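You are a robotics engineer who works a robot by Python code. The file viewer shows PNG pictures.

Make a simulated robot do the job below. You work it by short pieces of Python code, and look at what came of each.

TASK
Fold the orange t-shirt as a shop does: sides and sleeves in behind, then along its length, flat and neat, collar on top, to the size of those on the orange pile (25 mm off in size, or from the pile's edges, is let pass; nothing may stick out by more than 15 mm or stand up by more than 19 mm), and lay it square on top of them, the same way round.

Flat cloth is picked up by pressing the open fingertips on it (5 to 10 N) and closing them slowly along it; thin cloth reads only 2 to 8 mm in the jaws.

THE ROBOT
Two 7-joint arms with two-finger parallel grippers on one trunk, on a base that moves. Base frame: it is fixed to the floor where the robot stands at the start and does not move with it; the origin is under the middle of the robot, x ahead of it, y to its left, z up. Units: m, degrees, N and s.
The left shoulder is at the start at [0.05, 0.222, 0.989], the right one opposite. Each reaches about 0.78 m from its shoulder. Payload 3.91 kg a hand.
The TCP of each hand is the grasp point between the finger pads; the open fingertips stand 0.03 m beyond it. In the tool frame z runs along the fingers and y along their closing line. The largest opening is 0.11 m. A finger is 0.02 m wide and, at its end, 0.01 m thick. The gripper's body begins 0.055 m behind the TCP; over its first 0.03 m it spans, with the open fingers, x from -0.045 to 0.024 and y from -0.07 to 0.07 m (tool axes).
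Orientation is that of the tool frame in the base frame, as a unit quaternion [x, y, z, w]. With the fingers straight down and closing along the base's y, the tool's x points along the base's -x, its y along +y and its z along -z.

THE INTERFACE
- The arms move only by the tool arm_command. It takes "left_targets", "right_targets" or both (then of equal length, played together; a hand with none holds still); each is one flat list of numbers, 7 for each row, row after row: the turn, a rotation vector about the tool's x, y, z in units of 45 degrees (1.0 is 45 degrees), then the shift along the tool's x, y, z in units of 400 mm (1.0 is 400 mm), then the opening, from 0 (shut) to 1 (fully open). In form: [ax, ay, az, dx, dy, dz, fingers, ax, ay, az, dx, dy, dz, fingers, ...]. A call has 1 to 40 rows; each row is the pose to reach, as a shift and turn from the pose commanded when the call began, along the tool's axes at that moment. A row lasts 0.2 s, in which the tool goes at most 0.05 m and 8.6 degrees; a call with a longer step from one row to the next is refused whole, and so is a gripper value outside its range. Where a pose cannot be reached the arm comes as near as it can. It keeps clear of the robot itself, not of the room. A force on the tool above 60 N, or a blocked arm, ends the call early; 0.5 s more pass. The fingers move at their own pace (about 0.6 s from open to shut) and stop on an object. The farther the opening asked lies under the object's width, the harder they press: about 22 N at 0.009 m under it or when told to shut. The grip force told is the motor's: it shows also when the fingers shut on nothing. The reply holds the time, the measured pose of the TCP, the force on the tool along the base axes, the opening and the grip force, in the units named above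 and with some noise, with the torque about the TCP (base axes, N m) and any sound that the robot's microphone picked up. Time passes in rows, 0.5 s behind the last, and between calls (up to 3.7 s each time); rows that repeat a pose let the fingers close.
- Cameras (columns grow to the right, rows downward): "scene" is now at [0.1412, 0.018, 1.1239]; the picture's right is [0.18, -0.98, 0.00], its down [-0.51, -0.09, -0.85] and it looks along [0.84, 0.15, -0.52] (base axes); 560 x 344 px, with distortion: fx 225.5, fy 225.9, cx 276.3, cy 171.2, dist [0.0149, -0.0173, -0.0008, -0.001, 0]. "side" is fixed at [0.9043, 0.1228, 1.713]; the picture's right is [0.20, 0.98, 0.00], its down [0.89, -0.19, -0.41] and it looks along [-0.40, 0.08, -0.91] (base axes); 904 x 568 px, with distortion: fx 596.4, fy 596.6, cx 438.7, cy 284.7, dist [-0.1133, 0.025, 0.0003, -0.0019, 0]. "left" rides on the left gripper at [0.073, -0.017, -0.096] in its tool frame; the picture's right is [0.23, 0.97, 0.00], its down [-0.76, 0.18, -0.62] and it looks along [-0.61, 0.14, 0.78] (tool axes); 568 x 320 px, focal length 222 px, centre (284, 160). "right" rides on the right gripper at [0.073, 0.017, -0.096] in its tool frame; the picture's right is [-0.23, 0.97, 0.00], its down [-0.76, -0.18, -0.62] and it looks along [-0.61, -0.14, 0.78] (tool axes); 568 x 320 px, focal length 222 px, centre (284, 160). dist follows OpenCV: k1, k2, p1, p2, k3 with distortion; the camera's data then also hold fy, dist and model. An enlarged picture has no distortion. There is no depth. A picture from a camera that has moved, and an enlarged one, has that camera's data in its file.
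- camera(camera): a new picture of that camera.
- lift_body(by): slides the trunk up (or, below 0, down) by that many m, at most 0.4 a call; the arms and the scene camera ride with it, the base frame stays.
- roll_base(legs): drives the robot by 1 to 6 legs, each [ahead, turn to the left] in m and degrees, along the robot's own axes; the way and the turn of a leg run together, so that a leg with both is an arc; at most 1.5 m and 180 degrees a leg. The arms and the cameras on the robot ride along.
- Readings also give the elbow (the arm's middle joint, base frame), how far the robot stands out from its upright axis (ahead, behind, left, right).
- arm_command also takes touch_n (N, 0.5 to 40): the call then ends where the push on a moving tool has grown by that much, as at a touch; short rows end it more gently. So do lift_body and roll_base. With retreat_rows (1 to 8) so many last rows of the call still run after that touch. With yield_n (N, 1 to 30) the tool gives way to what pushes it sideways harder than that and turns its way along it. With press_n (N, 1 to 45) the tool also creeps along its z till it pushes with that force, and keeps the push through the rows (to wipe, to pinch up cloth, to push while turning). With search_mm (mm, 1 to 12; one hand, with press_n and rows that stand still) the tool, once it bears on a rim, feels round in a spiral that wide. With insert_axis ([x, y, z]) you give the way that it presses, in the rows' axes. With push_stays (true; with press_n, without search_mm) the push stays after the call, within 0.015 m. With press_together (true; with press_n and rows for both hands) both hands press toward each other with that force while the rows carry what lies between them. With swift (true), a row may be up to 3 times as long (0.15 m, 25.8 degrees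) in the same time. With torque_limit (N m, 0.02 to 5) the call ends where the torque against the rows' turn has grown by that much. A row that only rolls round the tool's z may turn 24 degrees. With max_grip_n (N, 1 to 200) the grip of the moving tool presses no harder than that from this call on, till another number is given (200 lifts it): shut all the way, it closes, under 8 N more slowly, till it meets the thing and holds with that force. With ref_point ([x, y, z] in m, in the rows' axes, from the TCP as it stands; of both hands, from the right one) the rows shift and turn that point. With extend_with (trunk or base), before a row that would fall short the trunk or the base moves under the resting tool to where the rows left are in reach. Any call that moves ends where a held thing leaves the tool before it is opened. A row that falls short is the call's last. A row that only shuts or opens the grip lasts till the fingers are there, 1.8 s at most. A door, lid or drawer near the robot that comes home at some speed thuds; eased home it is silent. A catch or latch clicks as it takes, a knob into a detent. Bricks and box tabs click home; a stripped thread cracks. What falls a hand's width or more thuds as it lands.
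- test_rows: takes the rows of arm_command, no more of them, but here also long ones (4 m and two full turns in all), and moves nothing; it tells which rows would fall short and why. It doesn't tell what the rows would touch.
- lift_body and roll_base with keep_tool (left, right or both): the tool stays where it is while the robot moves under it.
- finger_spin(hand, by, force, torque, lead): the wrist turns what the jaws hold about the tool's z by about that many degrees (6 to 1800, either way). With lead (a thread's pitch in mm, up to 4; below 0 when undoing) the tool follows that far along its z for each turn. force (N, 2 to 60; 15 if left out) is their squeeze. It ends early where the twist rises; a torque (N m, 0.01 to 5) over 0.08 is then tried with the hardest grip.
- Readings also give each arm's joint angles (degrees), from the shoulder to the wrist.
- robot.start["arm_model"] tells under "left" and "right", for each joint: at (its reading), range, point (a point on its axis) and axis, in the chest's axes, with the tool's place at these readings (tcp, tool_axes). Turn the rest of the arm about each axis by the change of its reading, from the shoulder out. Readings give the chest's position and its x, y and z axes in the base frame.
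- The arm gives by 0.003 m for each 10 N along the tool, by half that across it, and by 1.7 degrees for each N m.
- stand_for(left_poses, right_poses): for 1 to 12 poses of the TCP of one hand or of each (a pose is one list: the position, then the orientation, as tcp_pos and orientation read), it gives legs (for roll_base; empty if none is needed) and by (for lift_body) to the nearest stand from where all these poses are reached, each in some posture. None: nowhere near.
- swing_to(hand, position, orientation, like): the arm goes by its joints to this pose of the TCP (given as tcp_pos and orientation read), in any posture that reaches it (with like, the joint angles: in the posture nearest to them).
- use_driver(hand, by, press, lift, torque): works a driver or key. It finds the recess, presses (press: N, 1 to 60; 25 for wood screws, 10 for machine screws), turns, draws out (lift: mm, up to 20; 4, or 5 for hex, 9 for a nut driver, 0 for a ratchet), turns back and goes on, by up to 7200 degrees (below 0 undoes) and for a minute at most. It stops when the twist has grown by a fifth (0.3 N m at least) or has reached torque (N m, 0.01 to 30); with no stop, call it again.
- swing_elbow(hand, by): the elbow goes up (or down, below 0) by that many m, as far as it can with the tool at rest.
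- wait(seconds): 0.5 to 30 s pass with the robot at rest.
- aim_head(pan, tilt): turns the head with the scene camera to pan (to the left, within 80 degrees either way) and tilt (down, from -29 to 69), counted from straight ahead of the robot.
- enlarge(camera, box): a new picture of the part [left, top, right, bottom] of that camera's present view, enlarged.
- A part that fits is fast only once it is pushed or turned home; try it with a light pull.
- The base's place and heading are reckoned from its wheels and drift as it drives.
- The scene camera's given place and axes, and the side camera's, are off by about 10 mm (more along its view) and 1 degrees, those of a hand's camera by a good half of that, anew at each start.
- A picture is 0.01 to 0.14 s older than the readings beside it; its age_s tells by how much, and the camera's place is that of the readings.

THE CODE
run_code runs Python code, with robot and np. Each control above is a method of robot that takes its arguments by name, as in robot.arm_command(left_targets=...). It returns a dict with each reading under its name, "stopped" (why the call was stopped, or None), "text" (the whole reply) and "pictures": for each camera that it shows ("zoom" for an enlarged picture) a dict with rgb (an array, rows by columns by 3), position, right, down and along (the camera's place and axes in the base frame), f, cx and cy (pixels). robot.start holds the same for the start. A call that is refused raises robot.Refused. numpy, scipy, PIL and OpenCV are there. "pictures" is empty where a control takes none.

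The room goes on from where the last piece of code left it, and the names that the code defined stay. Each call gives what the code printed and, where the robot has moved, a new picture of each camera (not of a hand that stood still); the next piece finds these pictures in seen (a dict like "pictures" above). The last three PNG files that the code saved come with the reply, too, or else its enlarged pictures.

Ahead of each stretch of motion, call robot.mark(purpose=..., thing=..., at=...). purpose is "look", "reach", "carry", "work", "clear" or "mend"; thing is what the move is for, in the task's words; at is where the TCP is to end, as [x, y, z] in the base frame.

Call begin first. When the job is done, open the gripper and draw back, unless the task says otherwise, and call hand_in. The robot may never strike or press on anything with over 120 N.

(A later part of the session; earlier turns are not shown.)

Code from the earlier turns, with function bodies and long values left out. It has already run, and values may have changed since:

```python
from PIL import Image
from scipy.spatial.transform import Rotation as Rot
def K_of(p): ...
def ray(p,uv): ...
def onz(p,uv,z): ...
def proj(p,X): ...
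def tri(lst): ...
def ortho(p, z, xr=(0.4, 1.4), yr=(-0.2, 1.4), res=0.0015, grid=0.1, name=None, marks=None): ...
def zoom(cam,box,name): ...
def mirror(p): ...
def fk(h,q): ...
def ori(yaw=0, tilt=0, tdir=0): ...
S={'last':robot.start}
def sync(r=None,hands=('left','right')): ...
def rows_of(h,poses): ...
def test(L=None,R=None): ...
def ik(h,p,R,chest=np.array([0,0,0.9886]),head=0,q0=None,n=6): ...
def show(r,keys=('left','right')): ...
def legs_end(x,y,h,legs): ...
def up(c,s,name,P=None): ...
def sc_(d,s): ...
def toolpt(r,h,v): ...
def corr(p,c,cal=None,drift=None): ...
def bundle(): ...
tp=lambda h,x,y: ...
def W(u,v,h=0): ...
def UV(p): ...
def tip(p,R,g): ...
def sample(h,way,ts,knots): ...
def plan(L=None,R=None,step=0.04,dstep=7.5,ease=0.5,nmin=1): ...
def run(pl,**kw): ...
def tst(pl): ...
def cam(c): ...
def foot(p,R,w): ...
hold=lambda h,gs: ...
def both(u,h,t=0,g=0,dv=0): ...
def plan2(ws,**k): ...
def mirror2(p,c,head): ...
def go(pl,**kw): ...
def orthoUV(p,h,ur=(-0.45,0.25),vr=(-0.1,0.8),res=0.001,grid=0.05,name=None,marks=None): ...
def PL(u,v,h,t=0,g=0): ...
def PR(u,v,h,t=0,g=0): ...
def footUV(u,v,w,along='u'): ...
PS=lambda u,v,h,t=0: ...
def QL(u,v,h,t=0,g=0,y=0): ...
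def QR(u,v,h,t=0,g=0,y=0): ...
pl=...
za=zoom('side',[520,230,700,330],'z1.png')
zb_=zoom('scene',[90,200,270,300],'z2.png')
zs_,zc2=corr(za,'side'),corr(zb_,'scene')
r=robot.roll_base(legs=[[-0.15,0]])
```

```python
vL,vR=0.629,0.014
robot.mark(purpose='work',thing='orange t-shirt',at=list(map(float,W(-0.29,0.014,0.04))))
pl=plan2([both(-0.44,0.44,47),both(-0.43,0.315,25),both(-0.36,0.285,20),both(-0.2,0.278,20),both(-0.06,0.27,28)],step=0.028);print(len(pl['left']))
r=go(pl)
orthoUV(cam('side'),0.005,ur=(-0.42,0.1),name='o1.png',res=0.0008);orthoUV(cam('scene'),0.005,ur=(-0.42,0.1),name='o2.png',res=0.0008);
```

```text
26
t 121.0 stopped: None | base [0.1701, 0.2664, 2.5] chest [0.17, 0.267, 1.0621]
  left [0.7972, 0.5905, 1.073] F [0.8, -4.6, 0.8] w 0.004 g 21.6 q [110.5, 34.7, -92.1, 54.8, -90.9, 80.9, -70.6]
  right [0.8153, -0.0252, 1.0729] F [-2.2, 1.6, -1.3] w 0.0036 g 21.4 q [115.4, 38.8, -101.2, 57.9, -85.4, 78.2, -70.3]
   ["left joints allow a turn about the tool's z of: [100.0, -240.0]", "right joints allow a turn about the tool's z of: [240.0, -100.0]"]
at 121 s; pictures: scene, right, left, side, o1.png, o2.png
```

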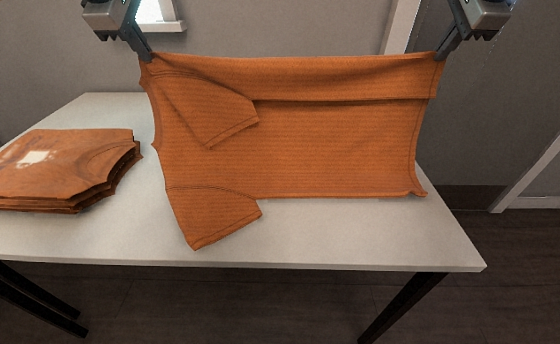

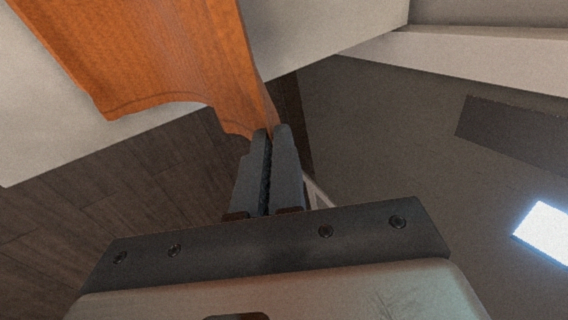

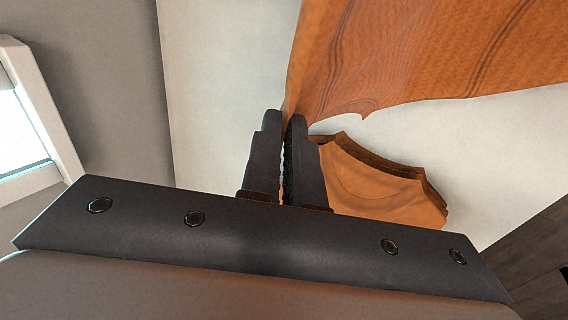

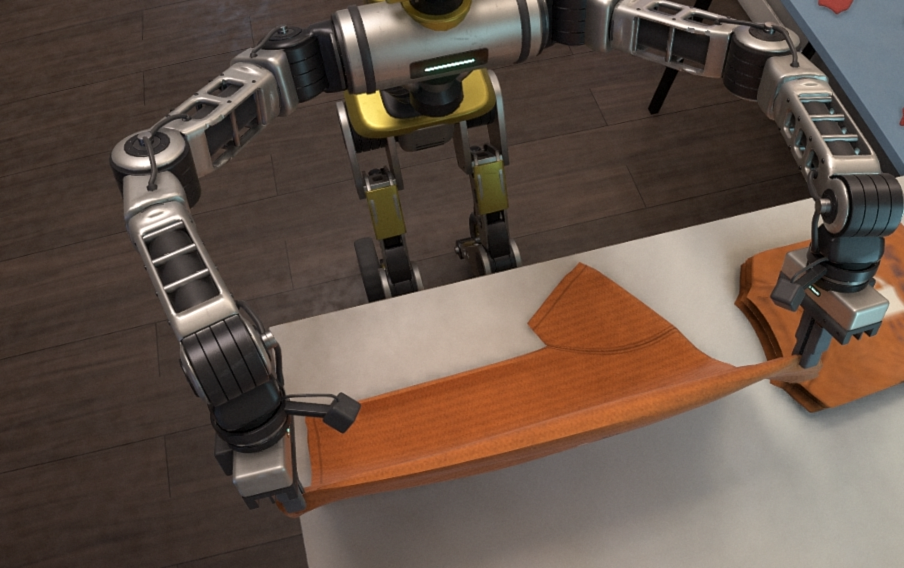

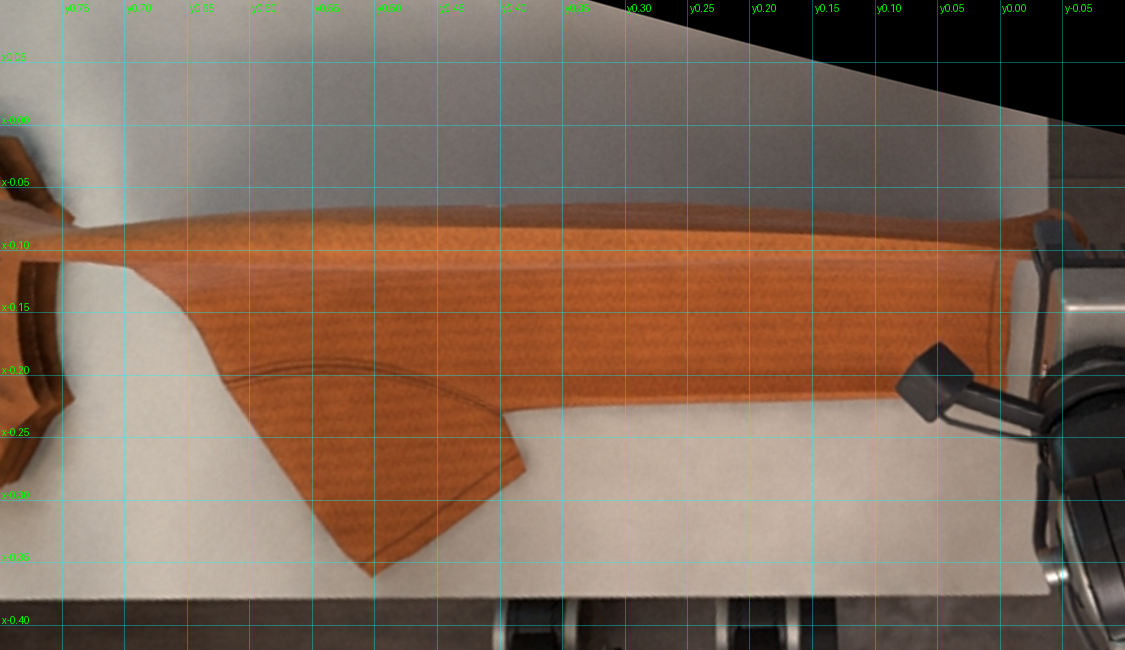

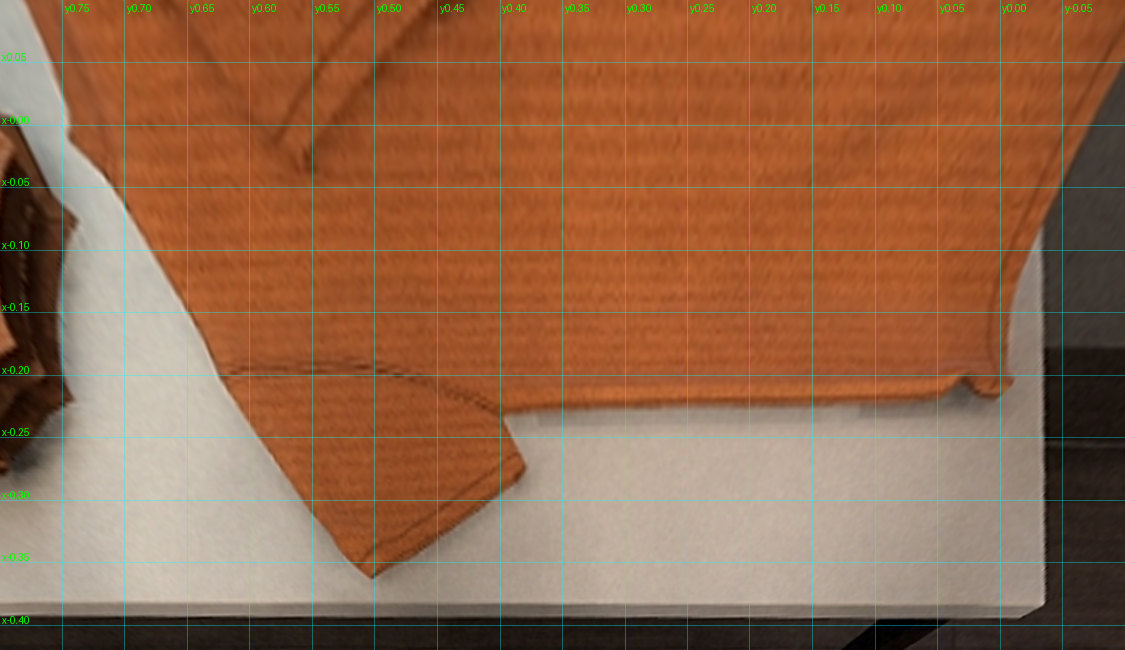

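```python
pl=plan2([both(0.004,0.268,40),both(-0.045,0.243,28),both(-0.085,0.230,22),both(-0.125,0.200,20)],step=0.016);print(len(pl['left']))
r=go(pl)
zb_=zoom('scene',[130,70,290,240],'z2.png');Image.fromarray(zb_['rgb']).resize((1120,688),Image.BICUBIC).save('z2.png')
orthoUV(cam('side'),0.005,ur=(-0.42,0.1),name='o1.png',res=0.0008);orthoUV(cam('scene'),0.005,ur=(-0.42,0.1),name='o2.png',res=0.0008);
```

```text
17
t 125.5 stopped: None | base [0.1701, 0.2664, 2.5] chest [0.1699, 0.267, 1.0611]
  left [0.7358, 0.5886, 1.0047] F [0.5, -3.7, 0.6] w 0.004 g 21.9 q [108.0, 45.5, -95.3, 75.7, -89.7, 83.0, -60.7]
  right [0.7545, -0.0267, 1.005] F [0.4, 2.1, 0.5] w 0.0036 g 21.6 q [114.2, 49.3, -104.5, 77.9, -85.3, 79.6, -61.0]
   ["left joints allow a turn about the tool's z of: [110.0, -230.0]", "right joints allow a turn about the tool's z of: [230.0, -110.0]"]
at 126 s; pictures: scene, right, left, side, z2.png, o1.png, o2.png
```

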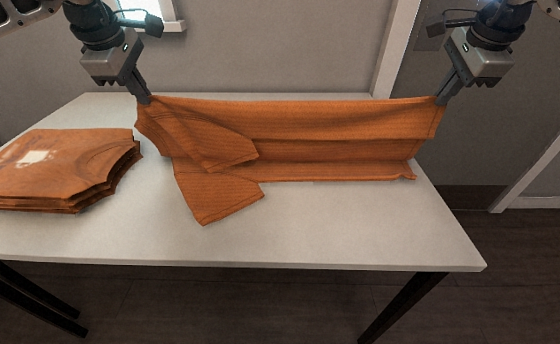

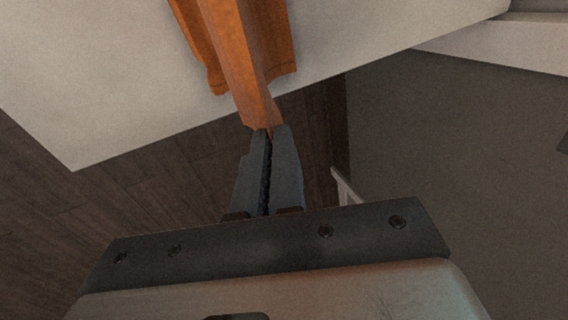

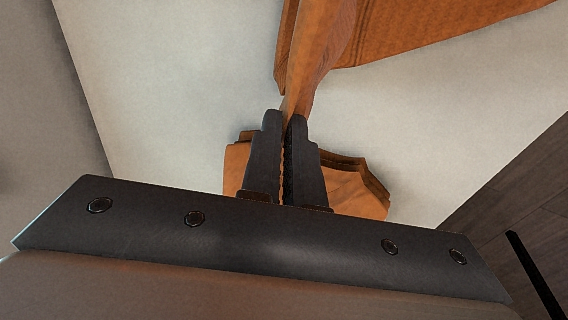

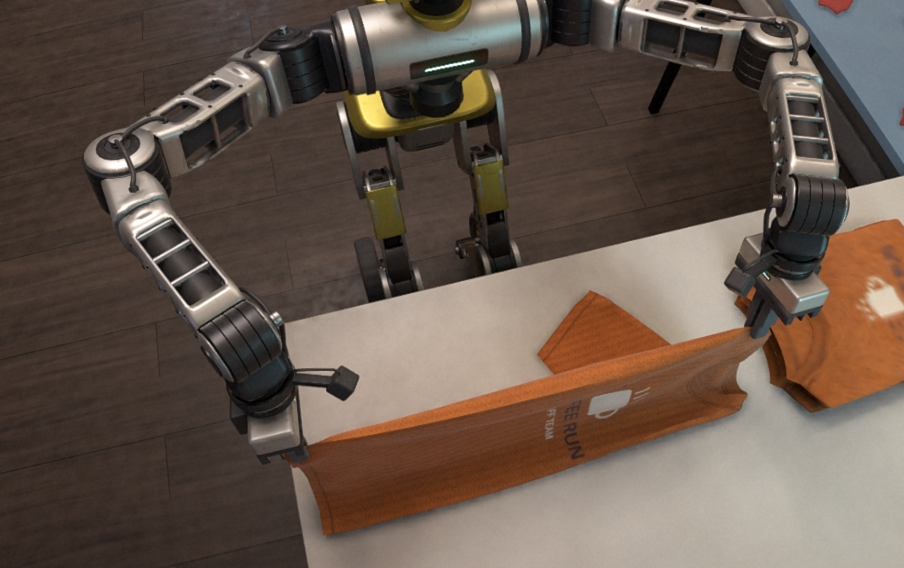

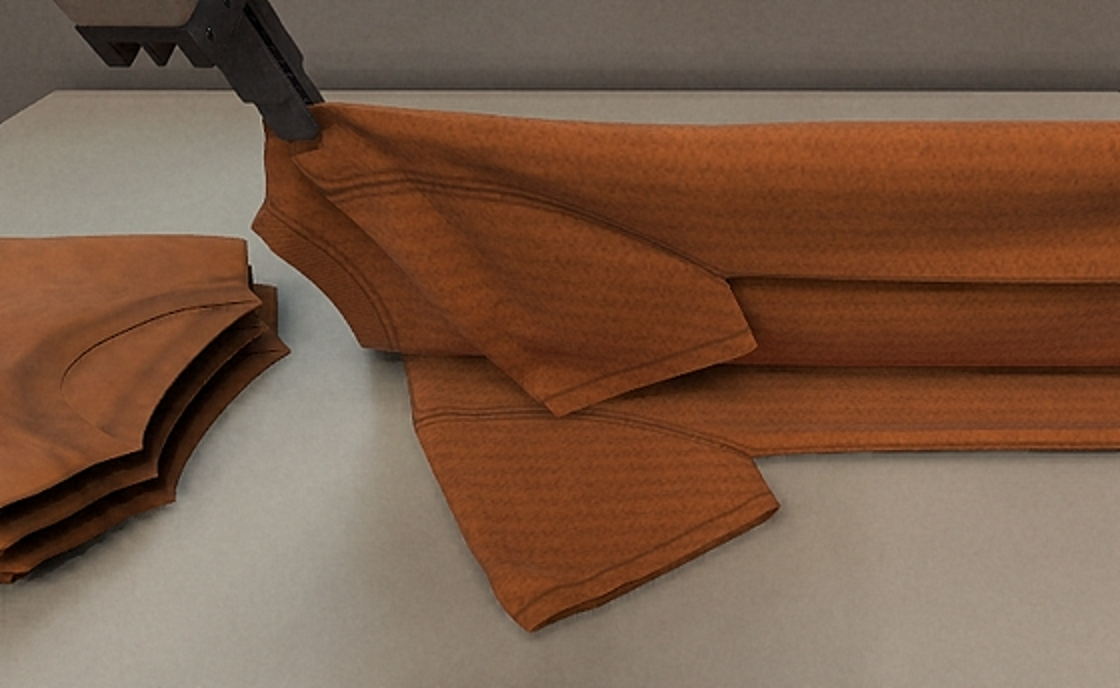

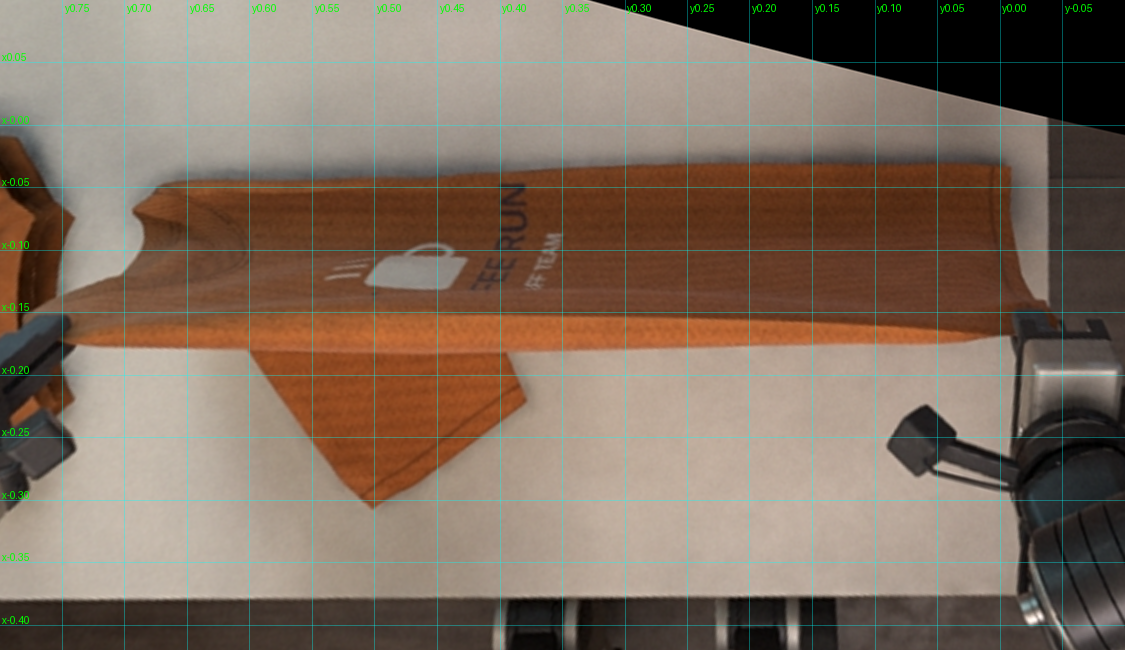

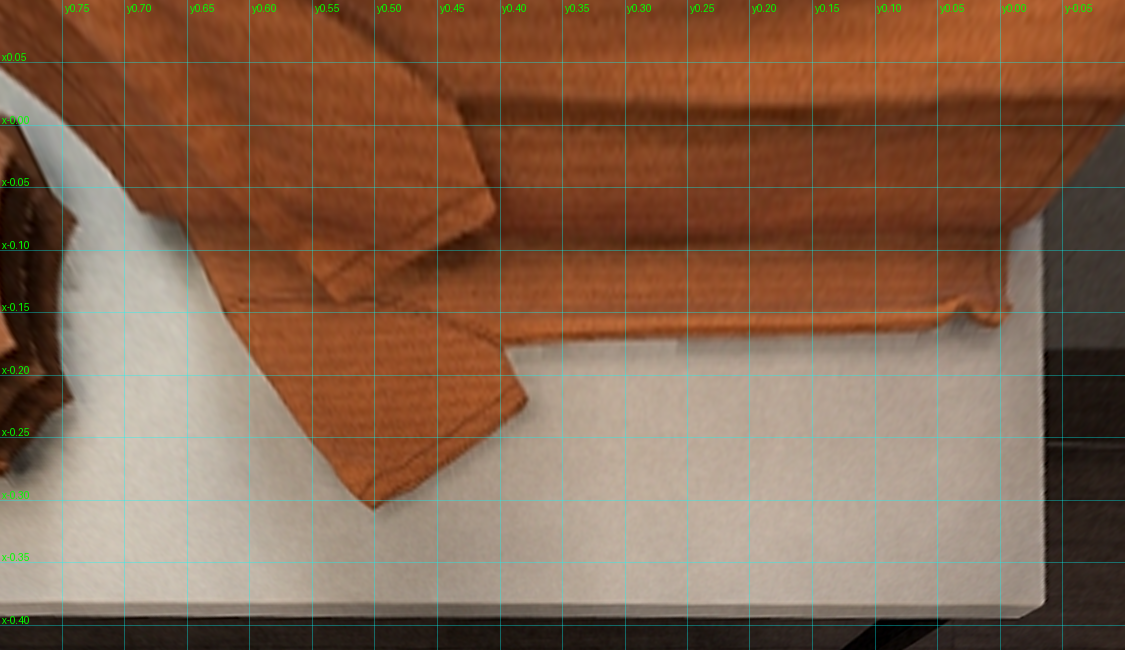

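```python
pl=plan2([both(-0.167,0.188,22),both(-0.197,0.142,24),both(-0.222,0.106,25),both(-0.257,0.088,25)],step=0.014);print(len(pl['left']))
r=go(pl)
zb_=zoom('scene',[110,110,470,260],'z2.png');Image.fromarray(zb_['rgb']).resize((1120,688),Image.BICUBIC).save('z2.png')
orthoUV(cam('side'),0.008,ur=(-0.42,0.1),name='o1.png',res=0.0008);
```

```text
16
t 130.0 stopped: None | base [0.1701, 0.2664, 2.5] chest [0.1699, 0.267, 1.0615]
  left [0.6014, 0.5853, 0.8923] F [1.4, -3.5, 0.2] w 0.004 g 22.5 q [100.6, 72.0, -101.4, 120.6, -107.2, 70.7, -39.3]
  right [0.6195, -0.031, 0.8915] F [-0.8, 1.6, 0.3] w 0.0036 g 22.0 q [107.5, 76.1, -108.9, 121.8, -106.2, 69.6, -40.0]
   ["left joints allow a turn about the tool's z of: [130.0, -210.0]", "right joints allow a turn about the tool's z of: [210.0, -130.0]"]
at 130 s; pictures: scene, right, left, side, z2.png, o1.png
```

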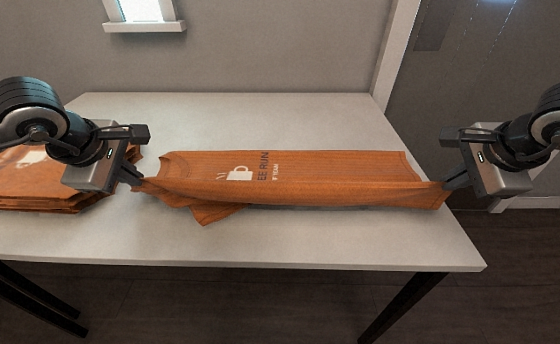

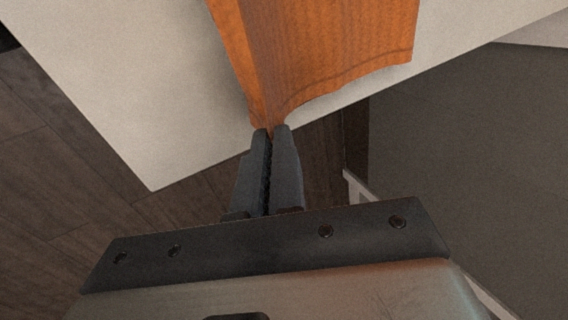

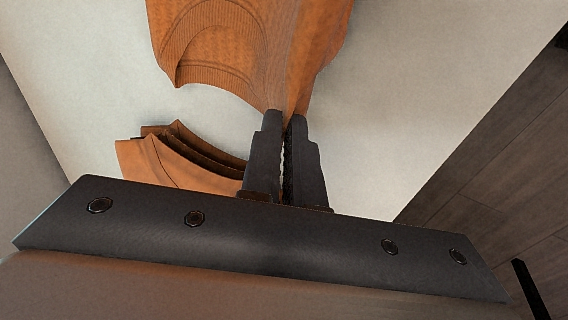

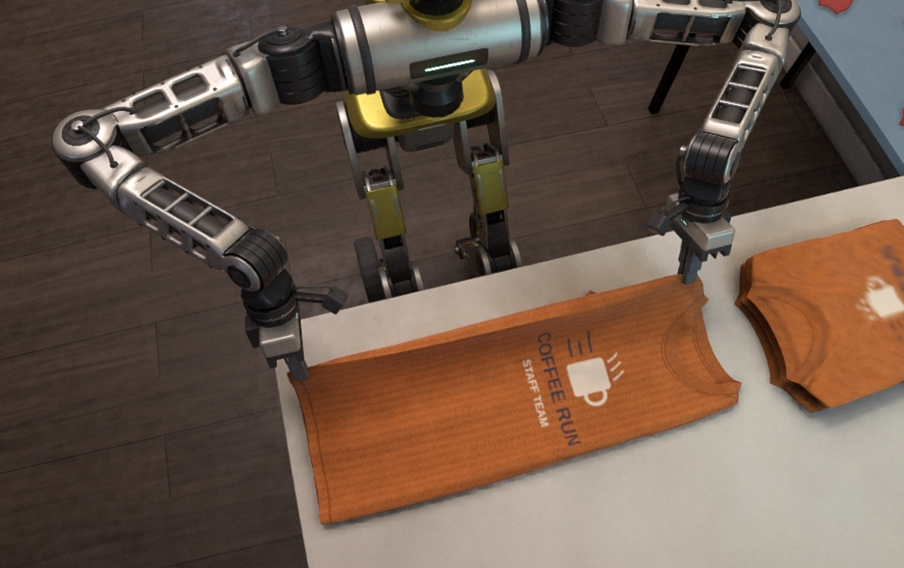

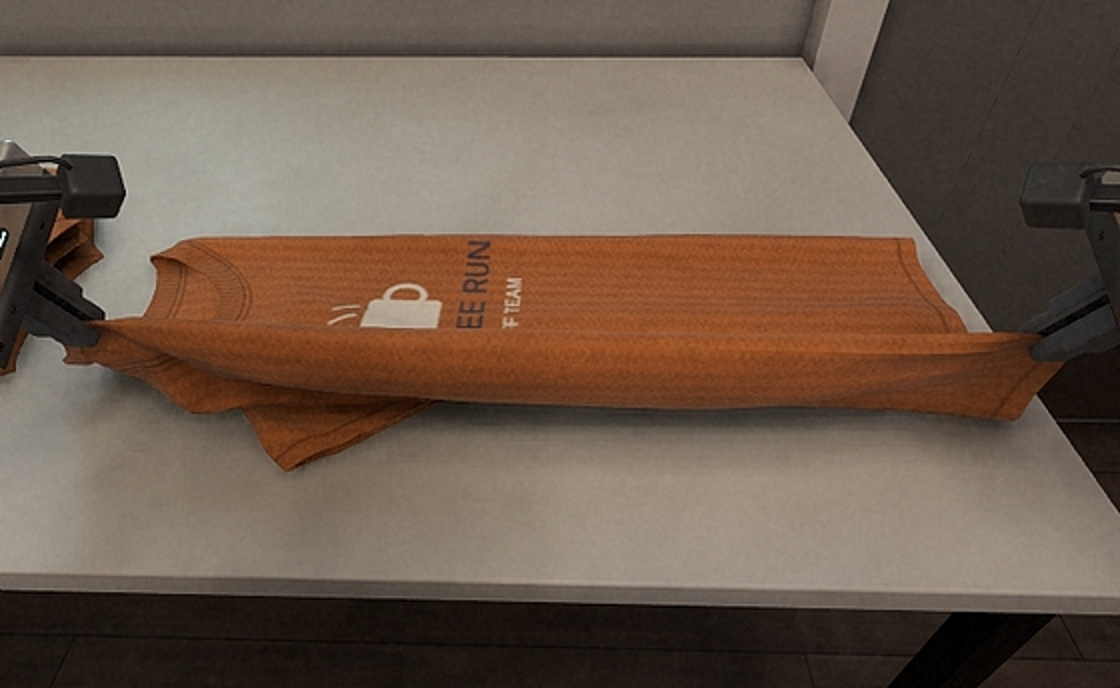

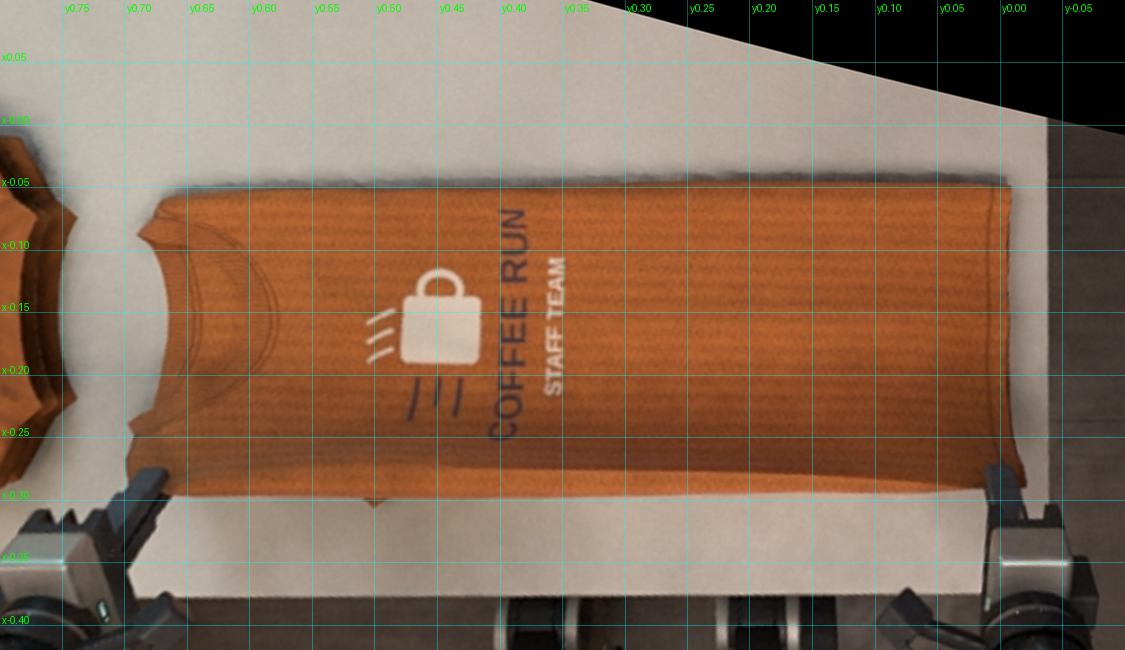

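```python
r=go(plan2([both(-0.297,0.088,25)],step=0.01))
orthoUV(cam('side'),0.008,ur=(-0.42,0.1),name='o1.png',res=0.0008);
```

```text
t 132.2 stopped: None | base [0.1701, 0.2664, 2.5] chest [0.1699, 0.267, 1.0615]
  left [0.5613, 0.5837, 0.8922] F [1.2, -4.0, 0.2] w 0.004 g 21.6 q [100.4, 78.3, -100.6, 129.5, -108.5, 72.7, -36.9]
  right [0.5798, -0.0319, 0.8923] F [0.0, 0.9, -0.9] w 0.0036 g 22.2 q [107.7, 82.8, -107.9, 130.5, -107.8, 72.2, -38.3]
   ["left joints allow a turn about the tool's z of: [130.0, -210.0]", "right joints allow a turn about the tool's z of: [210.0, -130.0]"]
at 132 s; pictures: scene, right, left, side, o1.png
```

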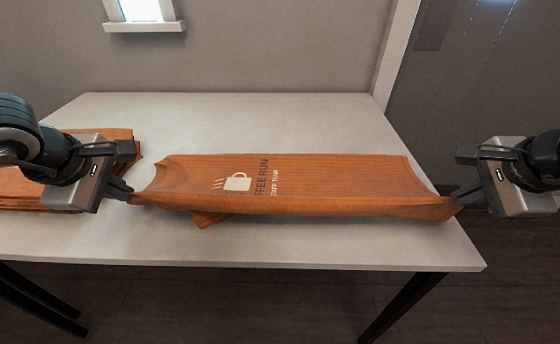

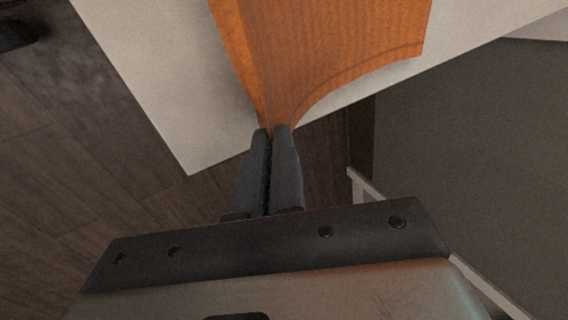

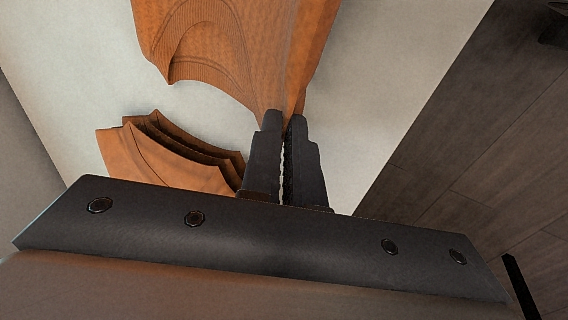

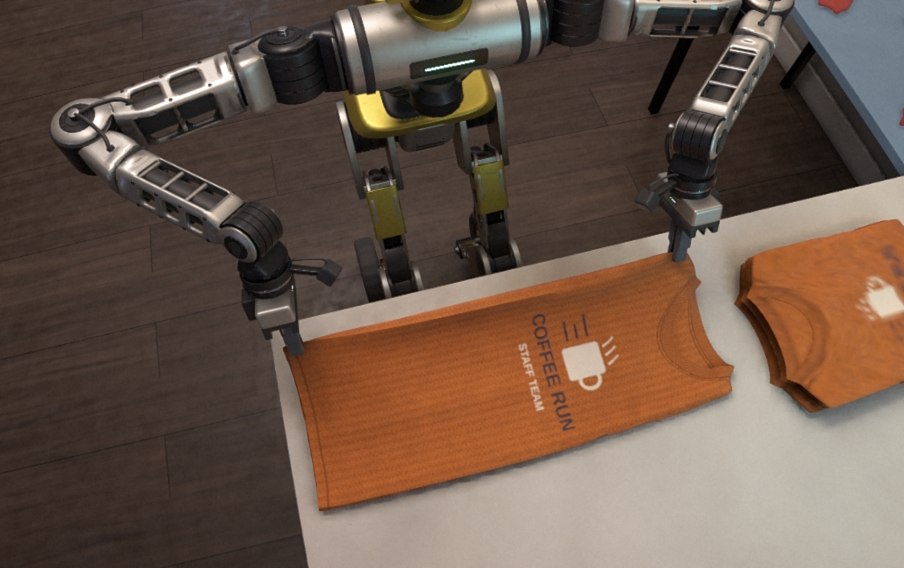

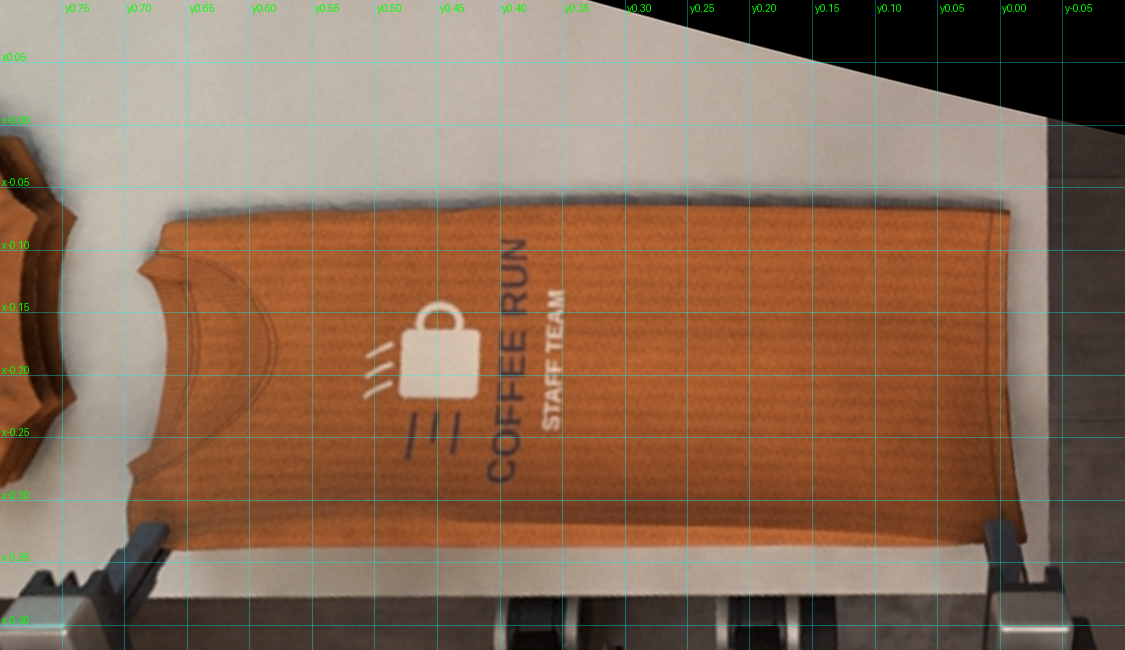

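```python
pl=plan(L=[PL(-0.333,vL,0.084,14),PL(-0.345,vL,0.05,13),PL(-0.350,vL,0.022,12)],R=[PR(-0.326,vR,0.084,14),PR(-0.337,vR,0.05,13),PR(-0.342,vR,0.022,12)],step=0.012)
r=go(pl)
orthoUV(cam('side'),0.008,ur=(-0.42,0.0),name='o1.png',res=0.0008);
zb_=zoom('scene',[110,130,300,260],'z2.png');zb_=zoom('scene',[300,130,490,260],'z3.png')
```

```text
t 135.2 stopped: None | base [0.1701, 0.2664, 2.5] chest [0.1699, 0.267, 1.0632]
  left [0.5148, 0.5833, 0.8285] F [-0.7, -2.7, 1.2] w 0.004 g 22.2 q [92.7, 78.7, -104.1, 129.8, -106.8, 73.2, -37.4]
  right [0.5406, -0.0323, 0.828] F [-1.3, 0.6, 0.5] w 0.0036 g 22.2 q [102.8, 81.3, -114.7, 129.3, -105.6, 71.8, -38.5]
   ["left joints allow a turn about the tool's z of: [130.0, -210.0]", "right joints allow a turn about the tool's z of: [210.0, -130.0]"]
at 135 s; pictures: scene, right, left, side, o1.png, z2.png, z3.png
```

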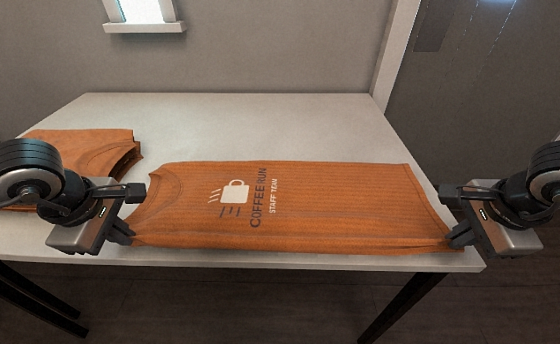

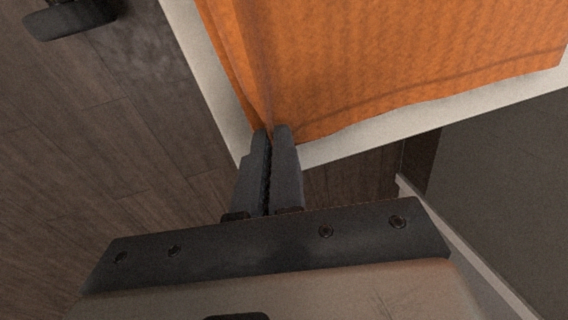

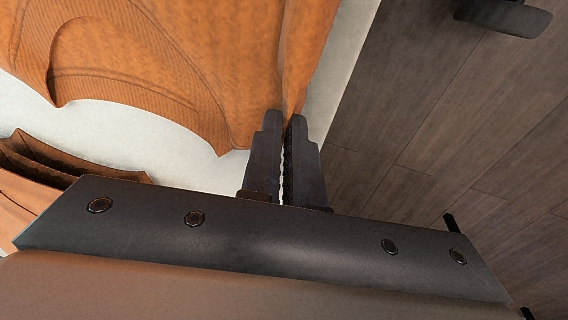

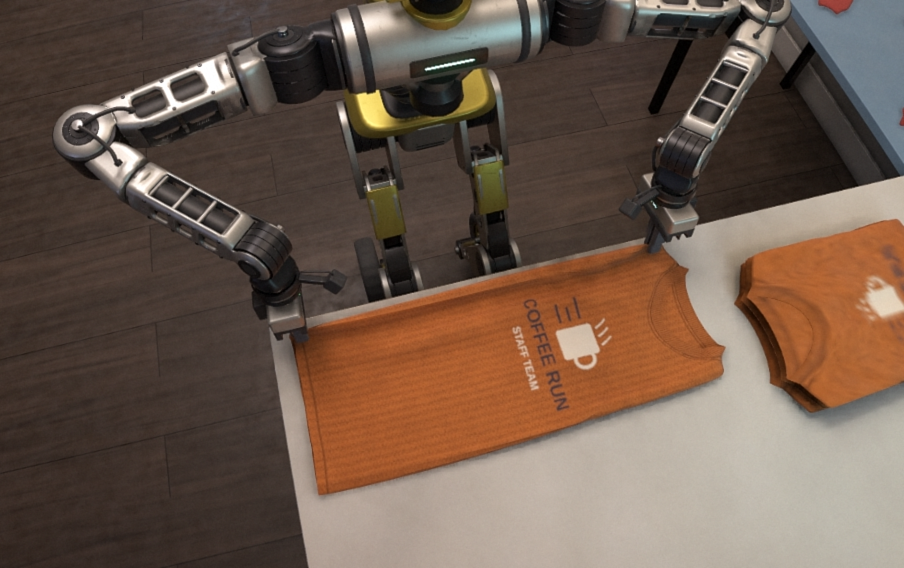

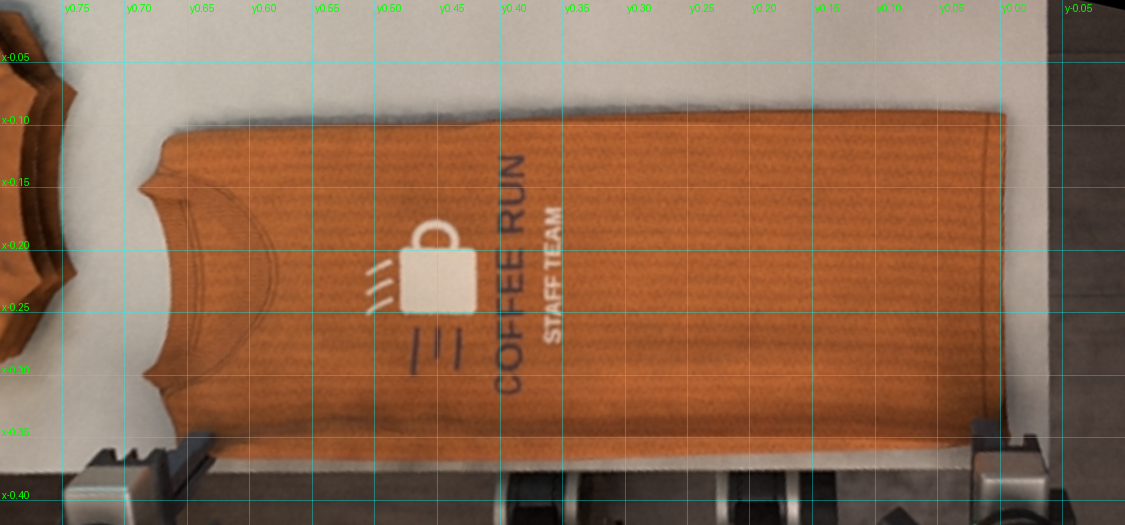

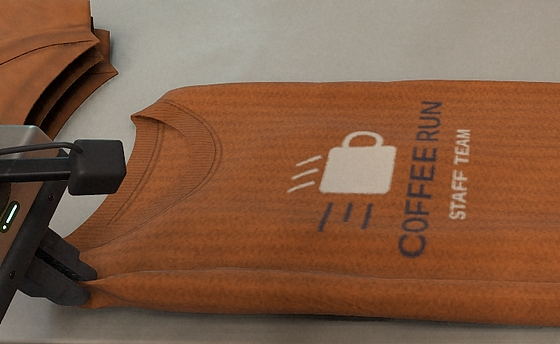

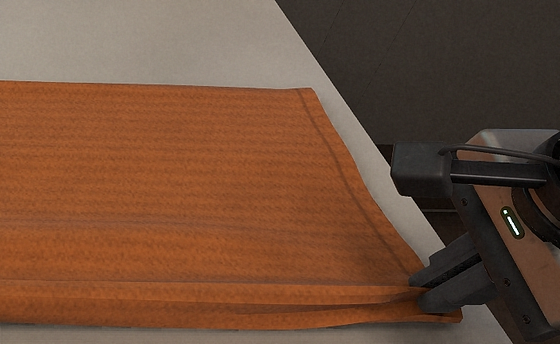

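```python
go(plan(L=[PL(-0.353,vL,0.014,12)],R=[PR(-0.346,vR,0.014,12)],step=0.01))
robot.mark(purpose='clear',thing='orange t-shirt',at=list(map(float,W(-0.36,vR,0.13))))
g=0.026/0.11
prof=[(-0.004,0.015,11),(-0.010,0.016,10),(-0.017,0.017,8),(-0.024,0.018,6),(-0.031,0.024,5),(-0.035,0.042,4),(-0.030,0.07,2),(-0.015,0.095,0)]
r=go({'left':[PL(-0.353+d,vL,h,t,g) for d,h,t in prof],'right':[PR(-0.346+d,vR,h,t,g) for d,h,t in prof]})
orthoUV(cam('side'),0.008,ur=(-0.42,0.0),name='o1.png',res=0.0008);
z1=zoom('scene',[110,140,300,265],'z2.png');z2=zoom('scene',[290,140,480,265],'z3.png')
```

```text
t 135.8 stopped: None | base [0.1701, 0.2664, 2.5] chest [0.1698, 0.267, 1.0632]
  left [0.5118, 0.5832, 0.8211] F [1.6, -3.8, 2.2] w 0.004 g 21.7 q [91.6, 78.8, -104.6, 129.9, -107.9, 72.4, -37.0]
  right [0.5369, -0.0325, 0.8201] F [0.4, 0.5, 1.2] w 0.0036 g 22.0 q [101.6, 81.6, -115.3, 129.7, -107.1, 70.7, -37.9]
   ["left joints allow a turn about the tool's z of: [130.0, -210.0]", "right joints allow a turn about the tool's z of: [210.0, -130.0]"]
t 137.9 stopped: None | base [0.1701, 0.2664, 2.5] chest [0.17, 0.267, 1.0615]
  left [0.503, 0.5822, 0.9023] F [-0.3, -0.2, 0.0] w 0.0257 g 0.0 q [106.2, 74.5, -101.5, 124.3, -84.2, 91.1, -41.8]
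  right [0.5284, -0.033, 0.9017] F [-0.3, 0.8, 0.2] w 0.0254 g 0.0 q [113.8, 77.7, -109.6, 124.1, -83.9, 90.2, -43.4]
   ["left joints allow a turn about the tool's z of: [130.0, -210.0]", "right joints allow a turn about the tool's z of: [210.0, -120.0]"]
at 138 s; pictures: scene, right, left, side, o1.png, z2.png, z3.png
```

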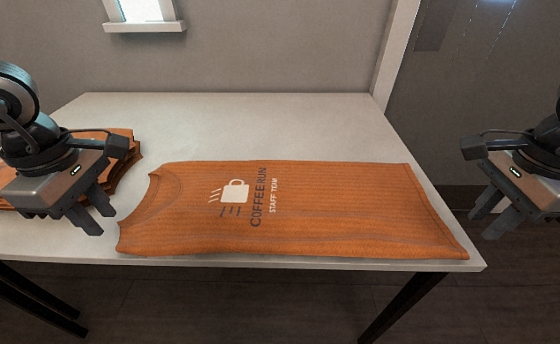

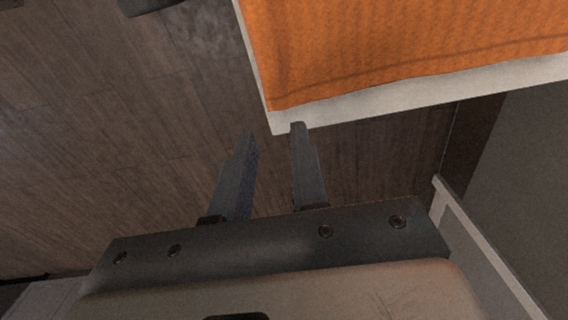

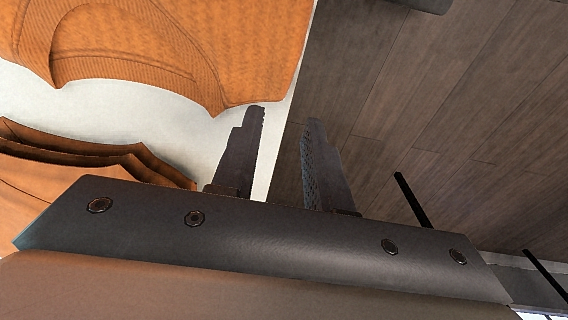

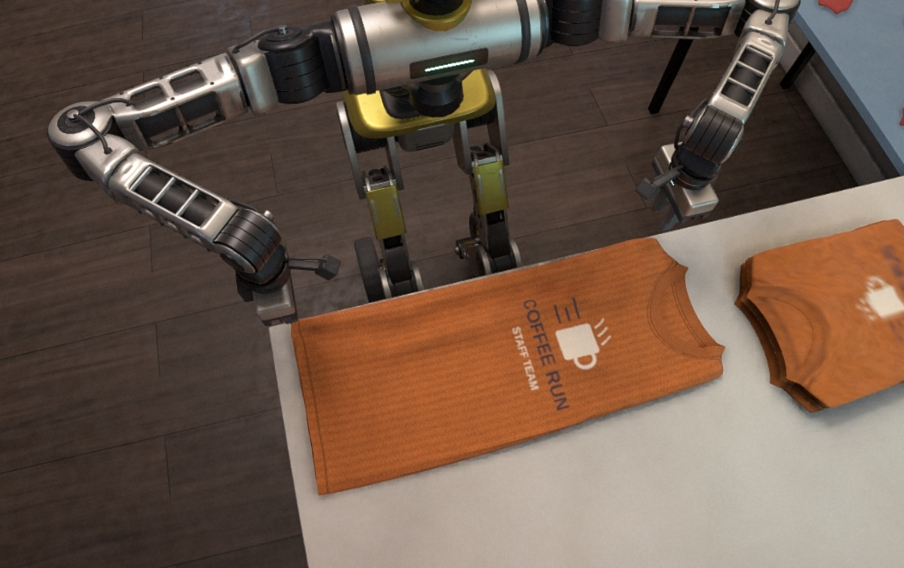

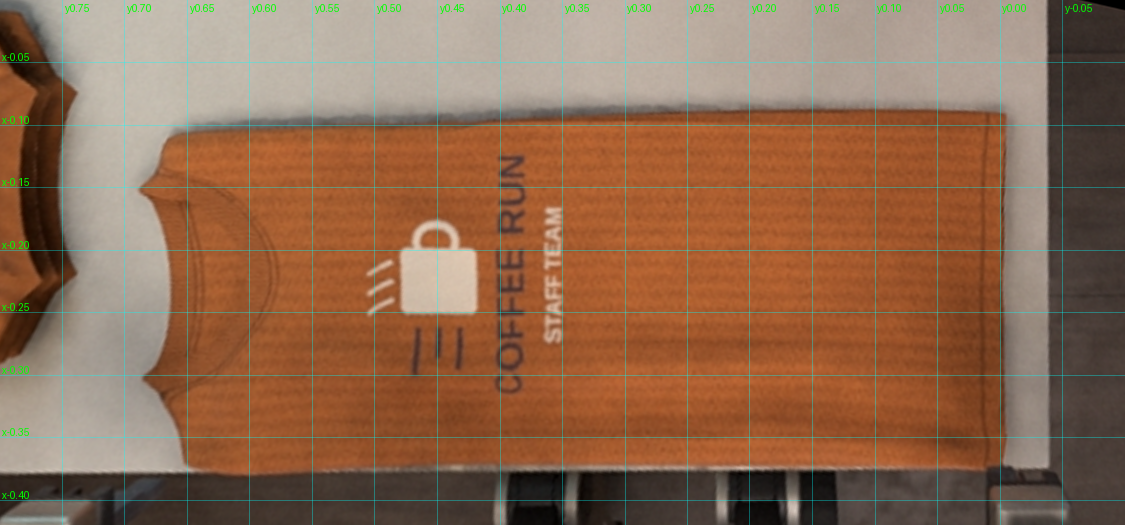

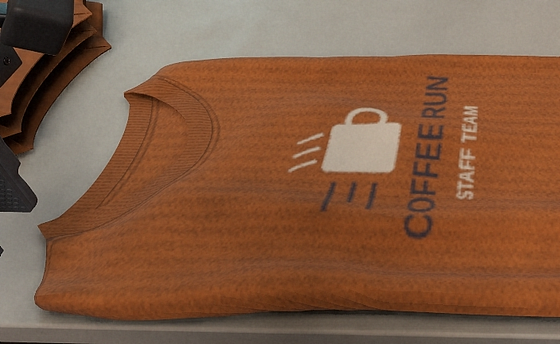

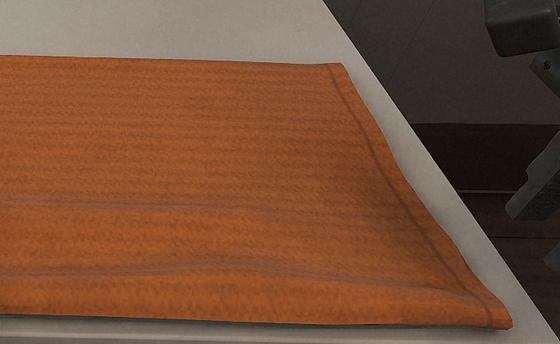

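```python
robot.mark(purpose='reach',thing='orange t-shirt',at=list(map(float,W(-0.352,0.322,0.04))))
r=robot.lift_body(by=0.15);show(r);sync(r)
def base_now():
    r=S['last'];c=np.array(r['chest position']);a=np.array(r['chest axes']);return np.r_[UV(c)[:2],r['robot x, y, heading'][2]-1.7]
def as_if(poses,b):
    # where the poses would lie for the present stand if the robot stood at b=(u,v,heading)
    n=base_now();Rz=Rot.from_euler('z',n[2]-b[2],degrees=True)
    return [(W(n[0],n[1])+Rz.apply(np.array(p)-W(b[0],b[1])),Rz*R,g) for p,R,g in poses]
def pair(uc,vc,h,ang,half=0.119,g=0,lean=0,out=0):
    # ang: direction from the right hand to the left hand (0 = +u, 90 = +v, 180 = -u); lean: fingertips toward ang+90; out: hands splayed
    res=[]
    for s,yaw in((1,ang),(-1,ang-180)):
        d=np.array([np.cos(np.radians(ang)),np.sin(np.radians(ang))])*half*s
        Rm=ori(yaw+1.7,out,ang+1.7+(180 if s>0 else 0))
        ax=np.array([np.cos(np.radians(ang+1.7)),np.sin(np.radians(ang+1.7)),0])
        res.append(tip(W(uc+d[0],vc+d[1],h),Rot.from_rotvec(ax*np.radians(lean))*Rm,g))
    return res
print(base_now(),pair(0,0,0,180,lean=30)[0][1].apply([0,0,1]),pair(0,0,0,0,out=10)[0][1].apply([0,0,1]))
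def tb(seq,b): print(b,test(as_if([s[0] for s in seq],b),as_if([s[1] for s in seq],b)))
for b in[(-0.71,0.324,-20),(-0.66,0.32,-12),(-0.64,0.324,0)]:
    for out in(0,6):
        seq=[pair(-0.25,0.322,0.2,45,0.16,out=out),pair(-0.233,0.322,0.06,0,out=out),pair(-0.233,0.322,0.008,0,out=out),pair(-0.233,0.322,0.2,0,out=out),pair(-0.233,0.322,0.37,0,out=out),pair(-0.24,0.3,0.43,40,out=out),pair(-0.25,0.28,0.43,80,out=out)]
        tb(seq,b)
```

```text
t 140.3 stopped: None | base [0.1701, 0.2664, 2.5] chest [0.1699, 0.267, 1.212]
  left [0.5026, 0.582, 1.0514] F [0.2, -0.6, 0.9] w 0.0257 g 0.0 q [105.7, 74.6, -101.2, 124.5, -84.5, 91.1, -41.7]
  right [0.5283, -0.0328, 1.0509] F [-0.6, -0.3, 0.2] w 0.0254 g 0.0 q [113.8, 77.7, -110.0, 124.2, -84.1, 89.9, -43.3]
[-0.7098  0.3242  0.8   ] [ 0.0148 -0.4998 -0.866 ] [-0.1736 -0.0052 -0.9848]
(-0.71, 0.324, -20) every row is in reach
(-0.71, 0.324, -20) every row is in reach
(-0.66, 0.32, -12) every row is in reach
(-0.66, 0.32, -12) every row is in reach
(-0.64, 0.324, 0) every row is in reach
(-0.64, 0.324, 0) every row is in reach
at 140 s; pictures: scene, right, left, side
```

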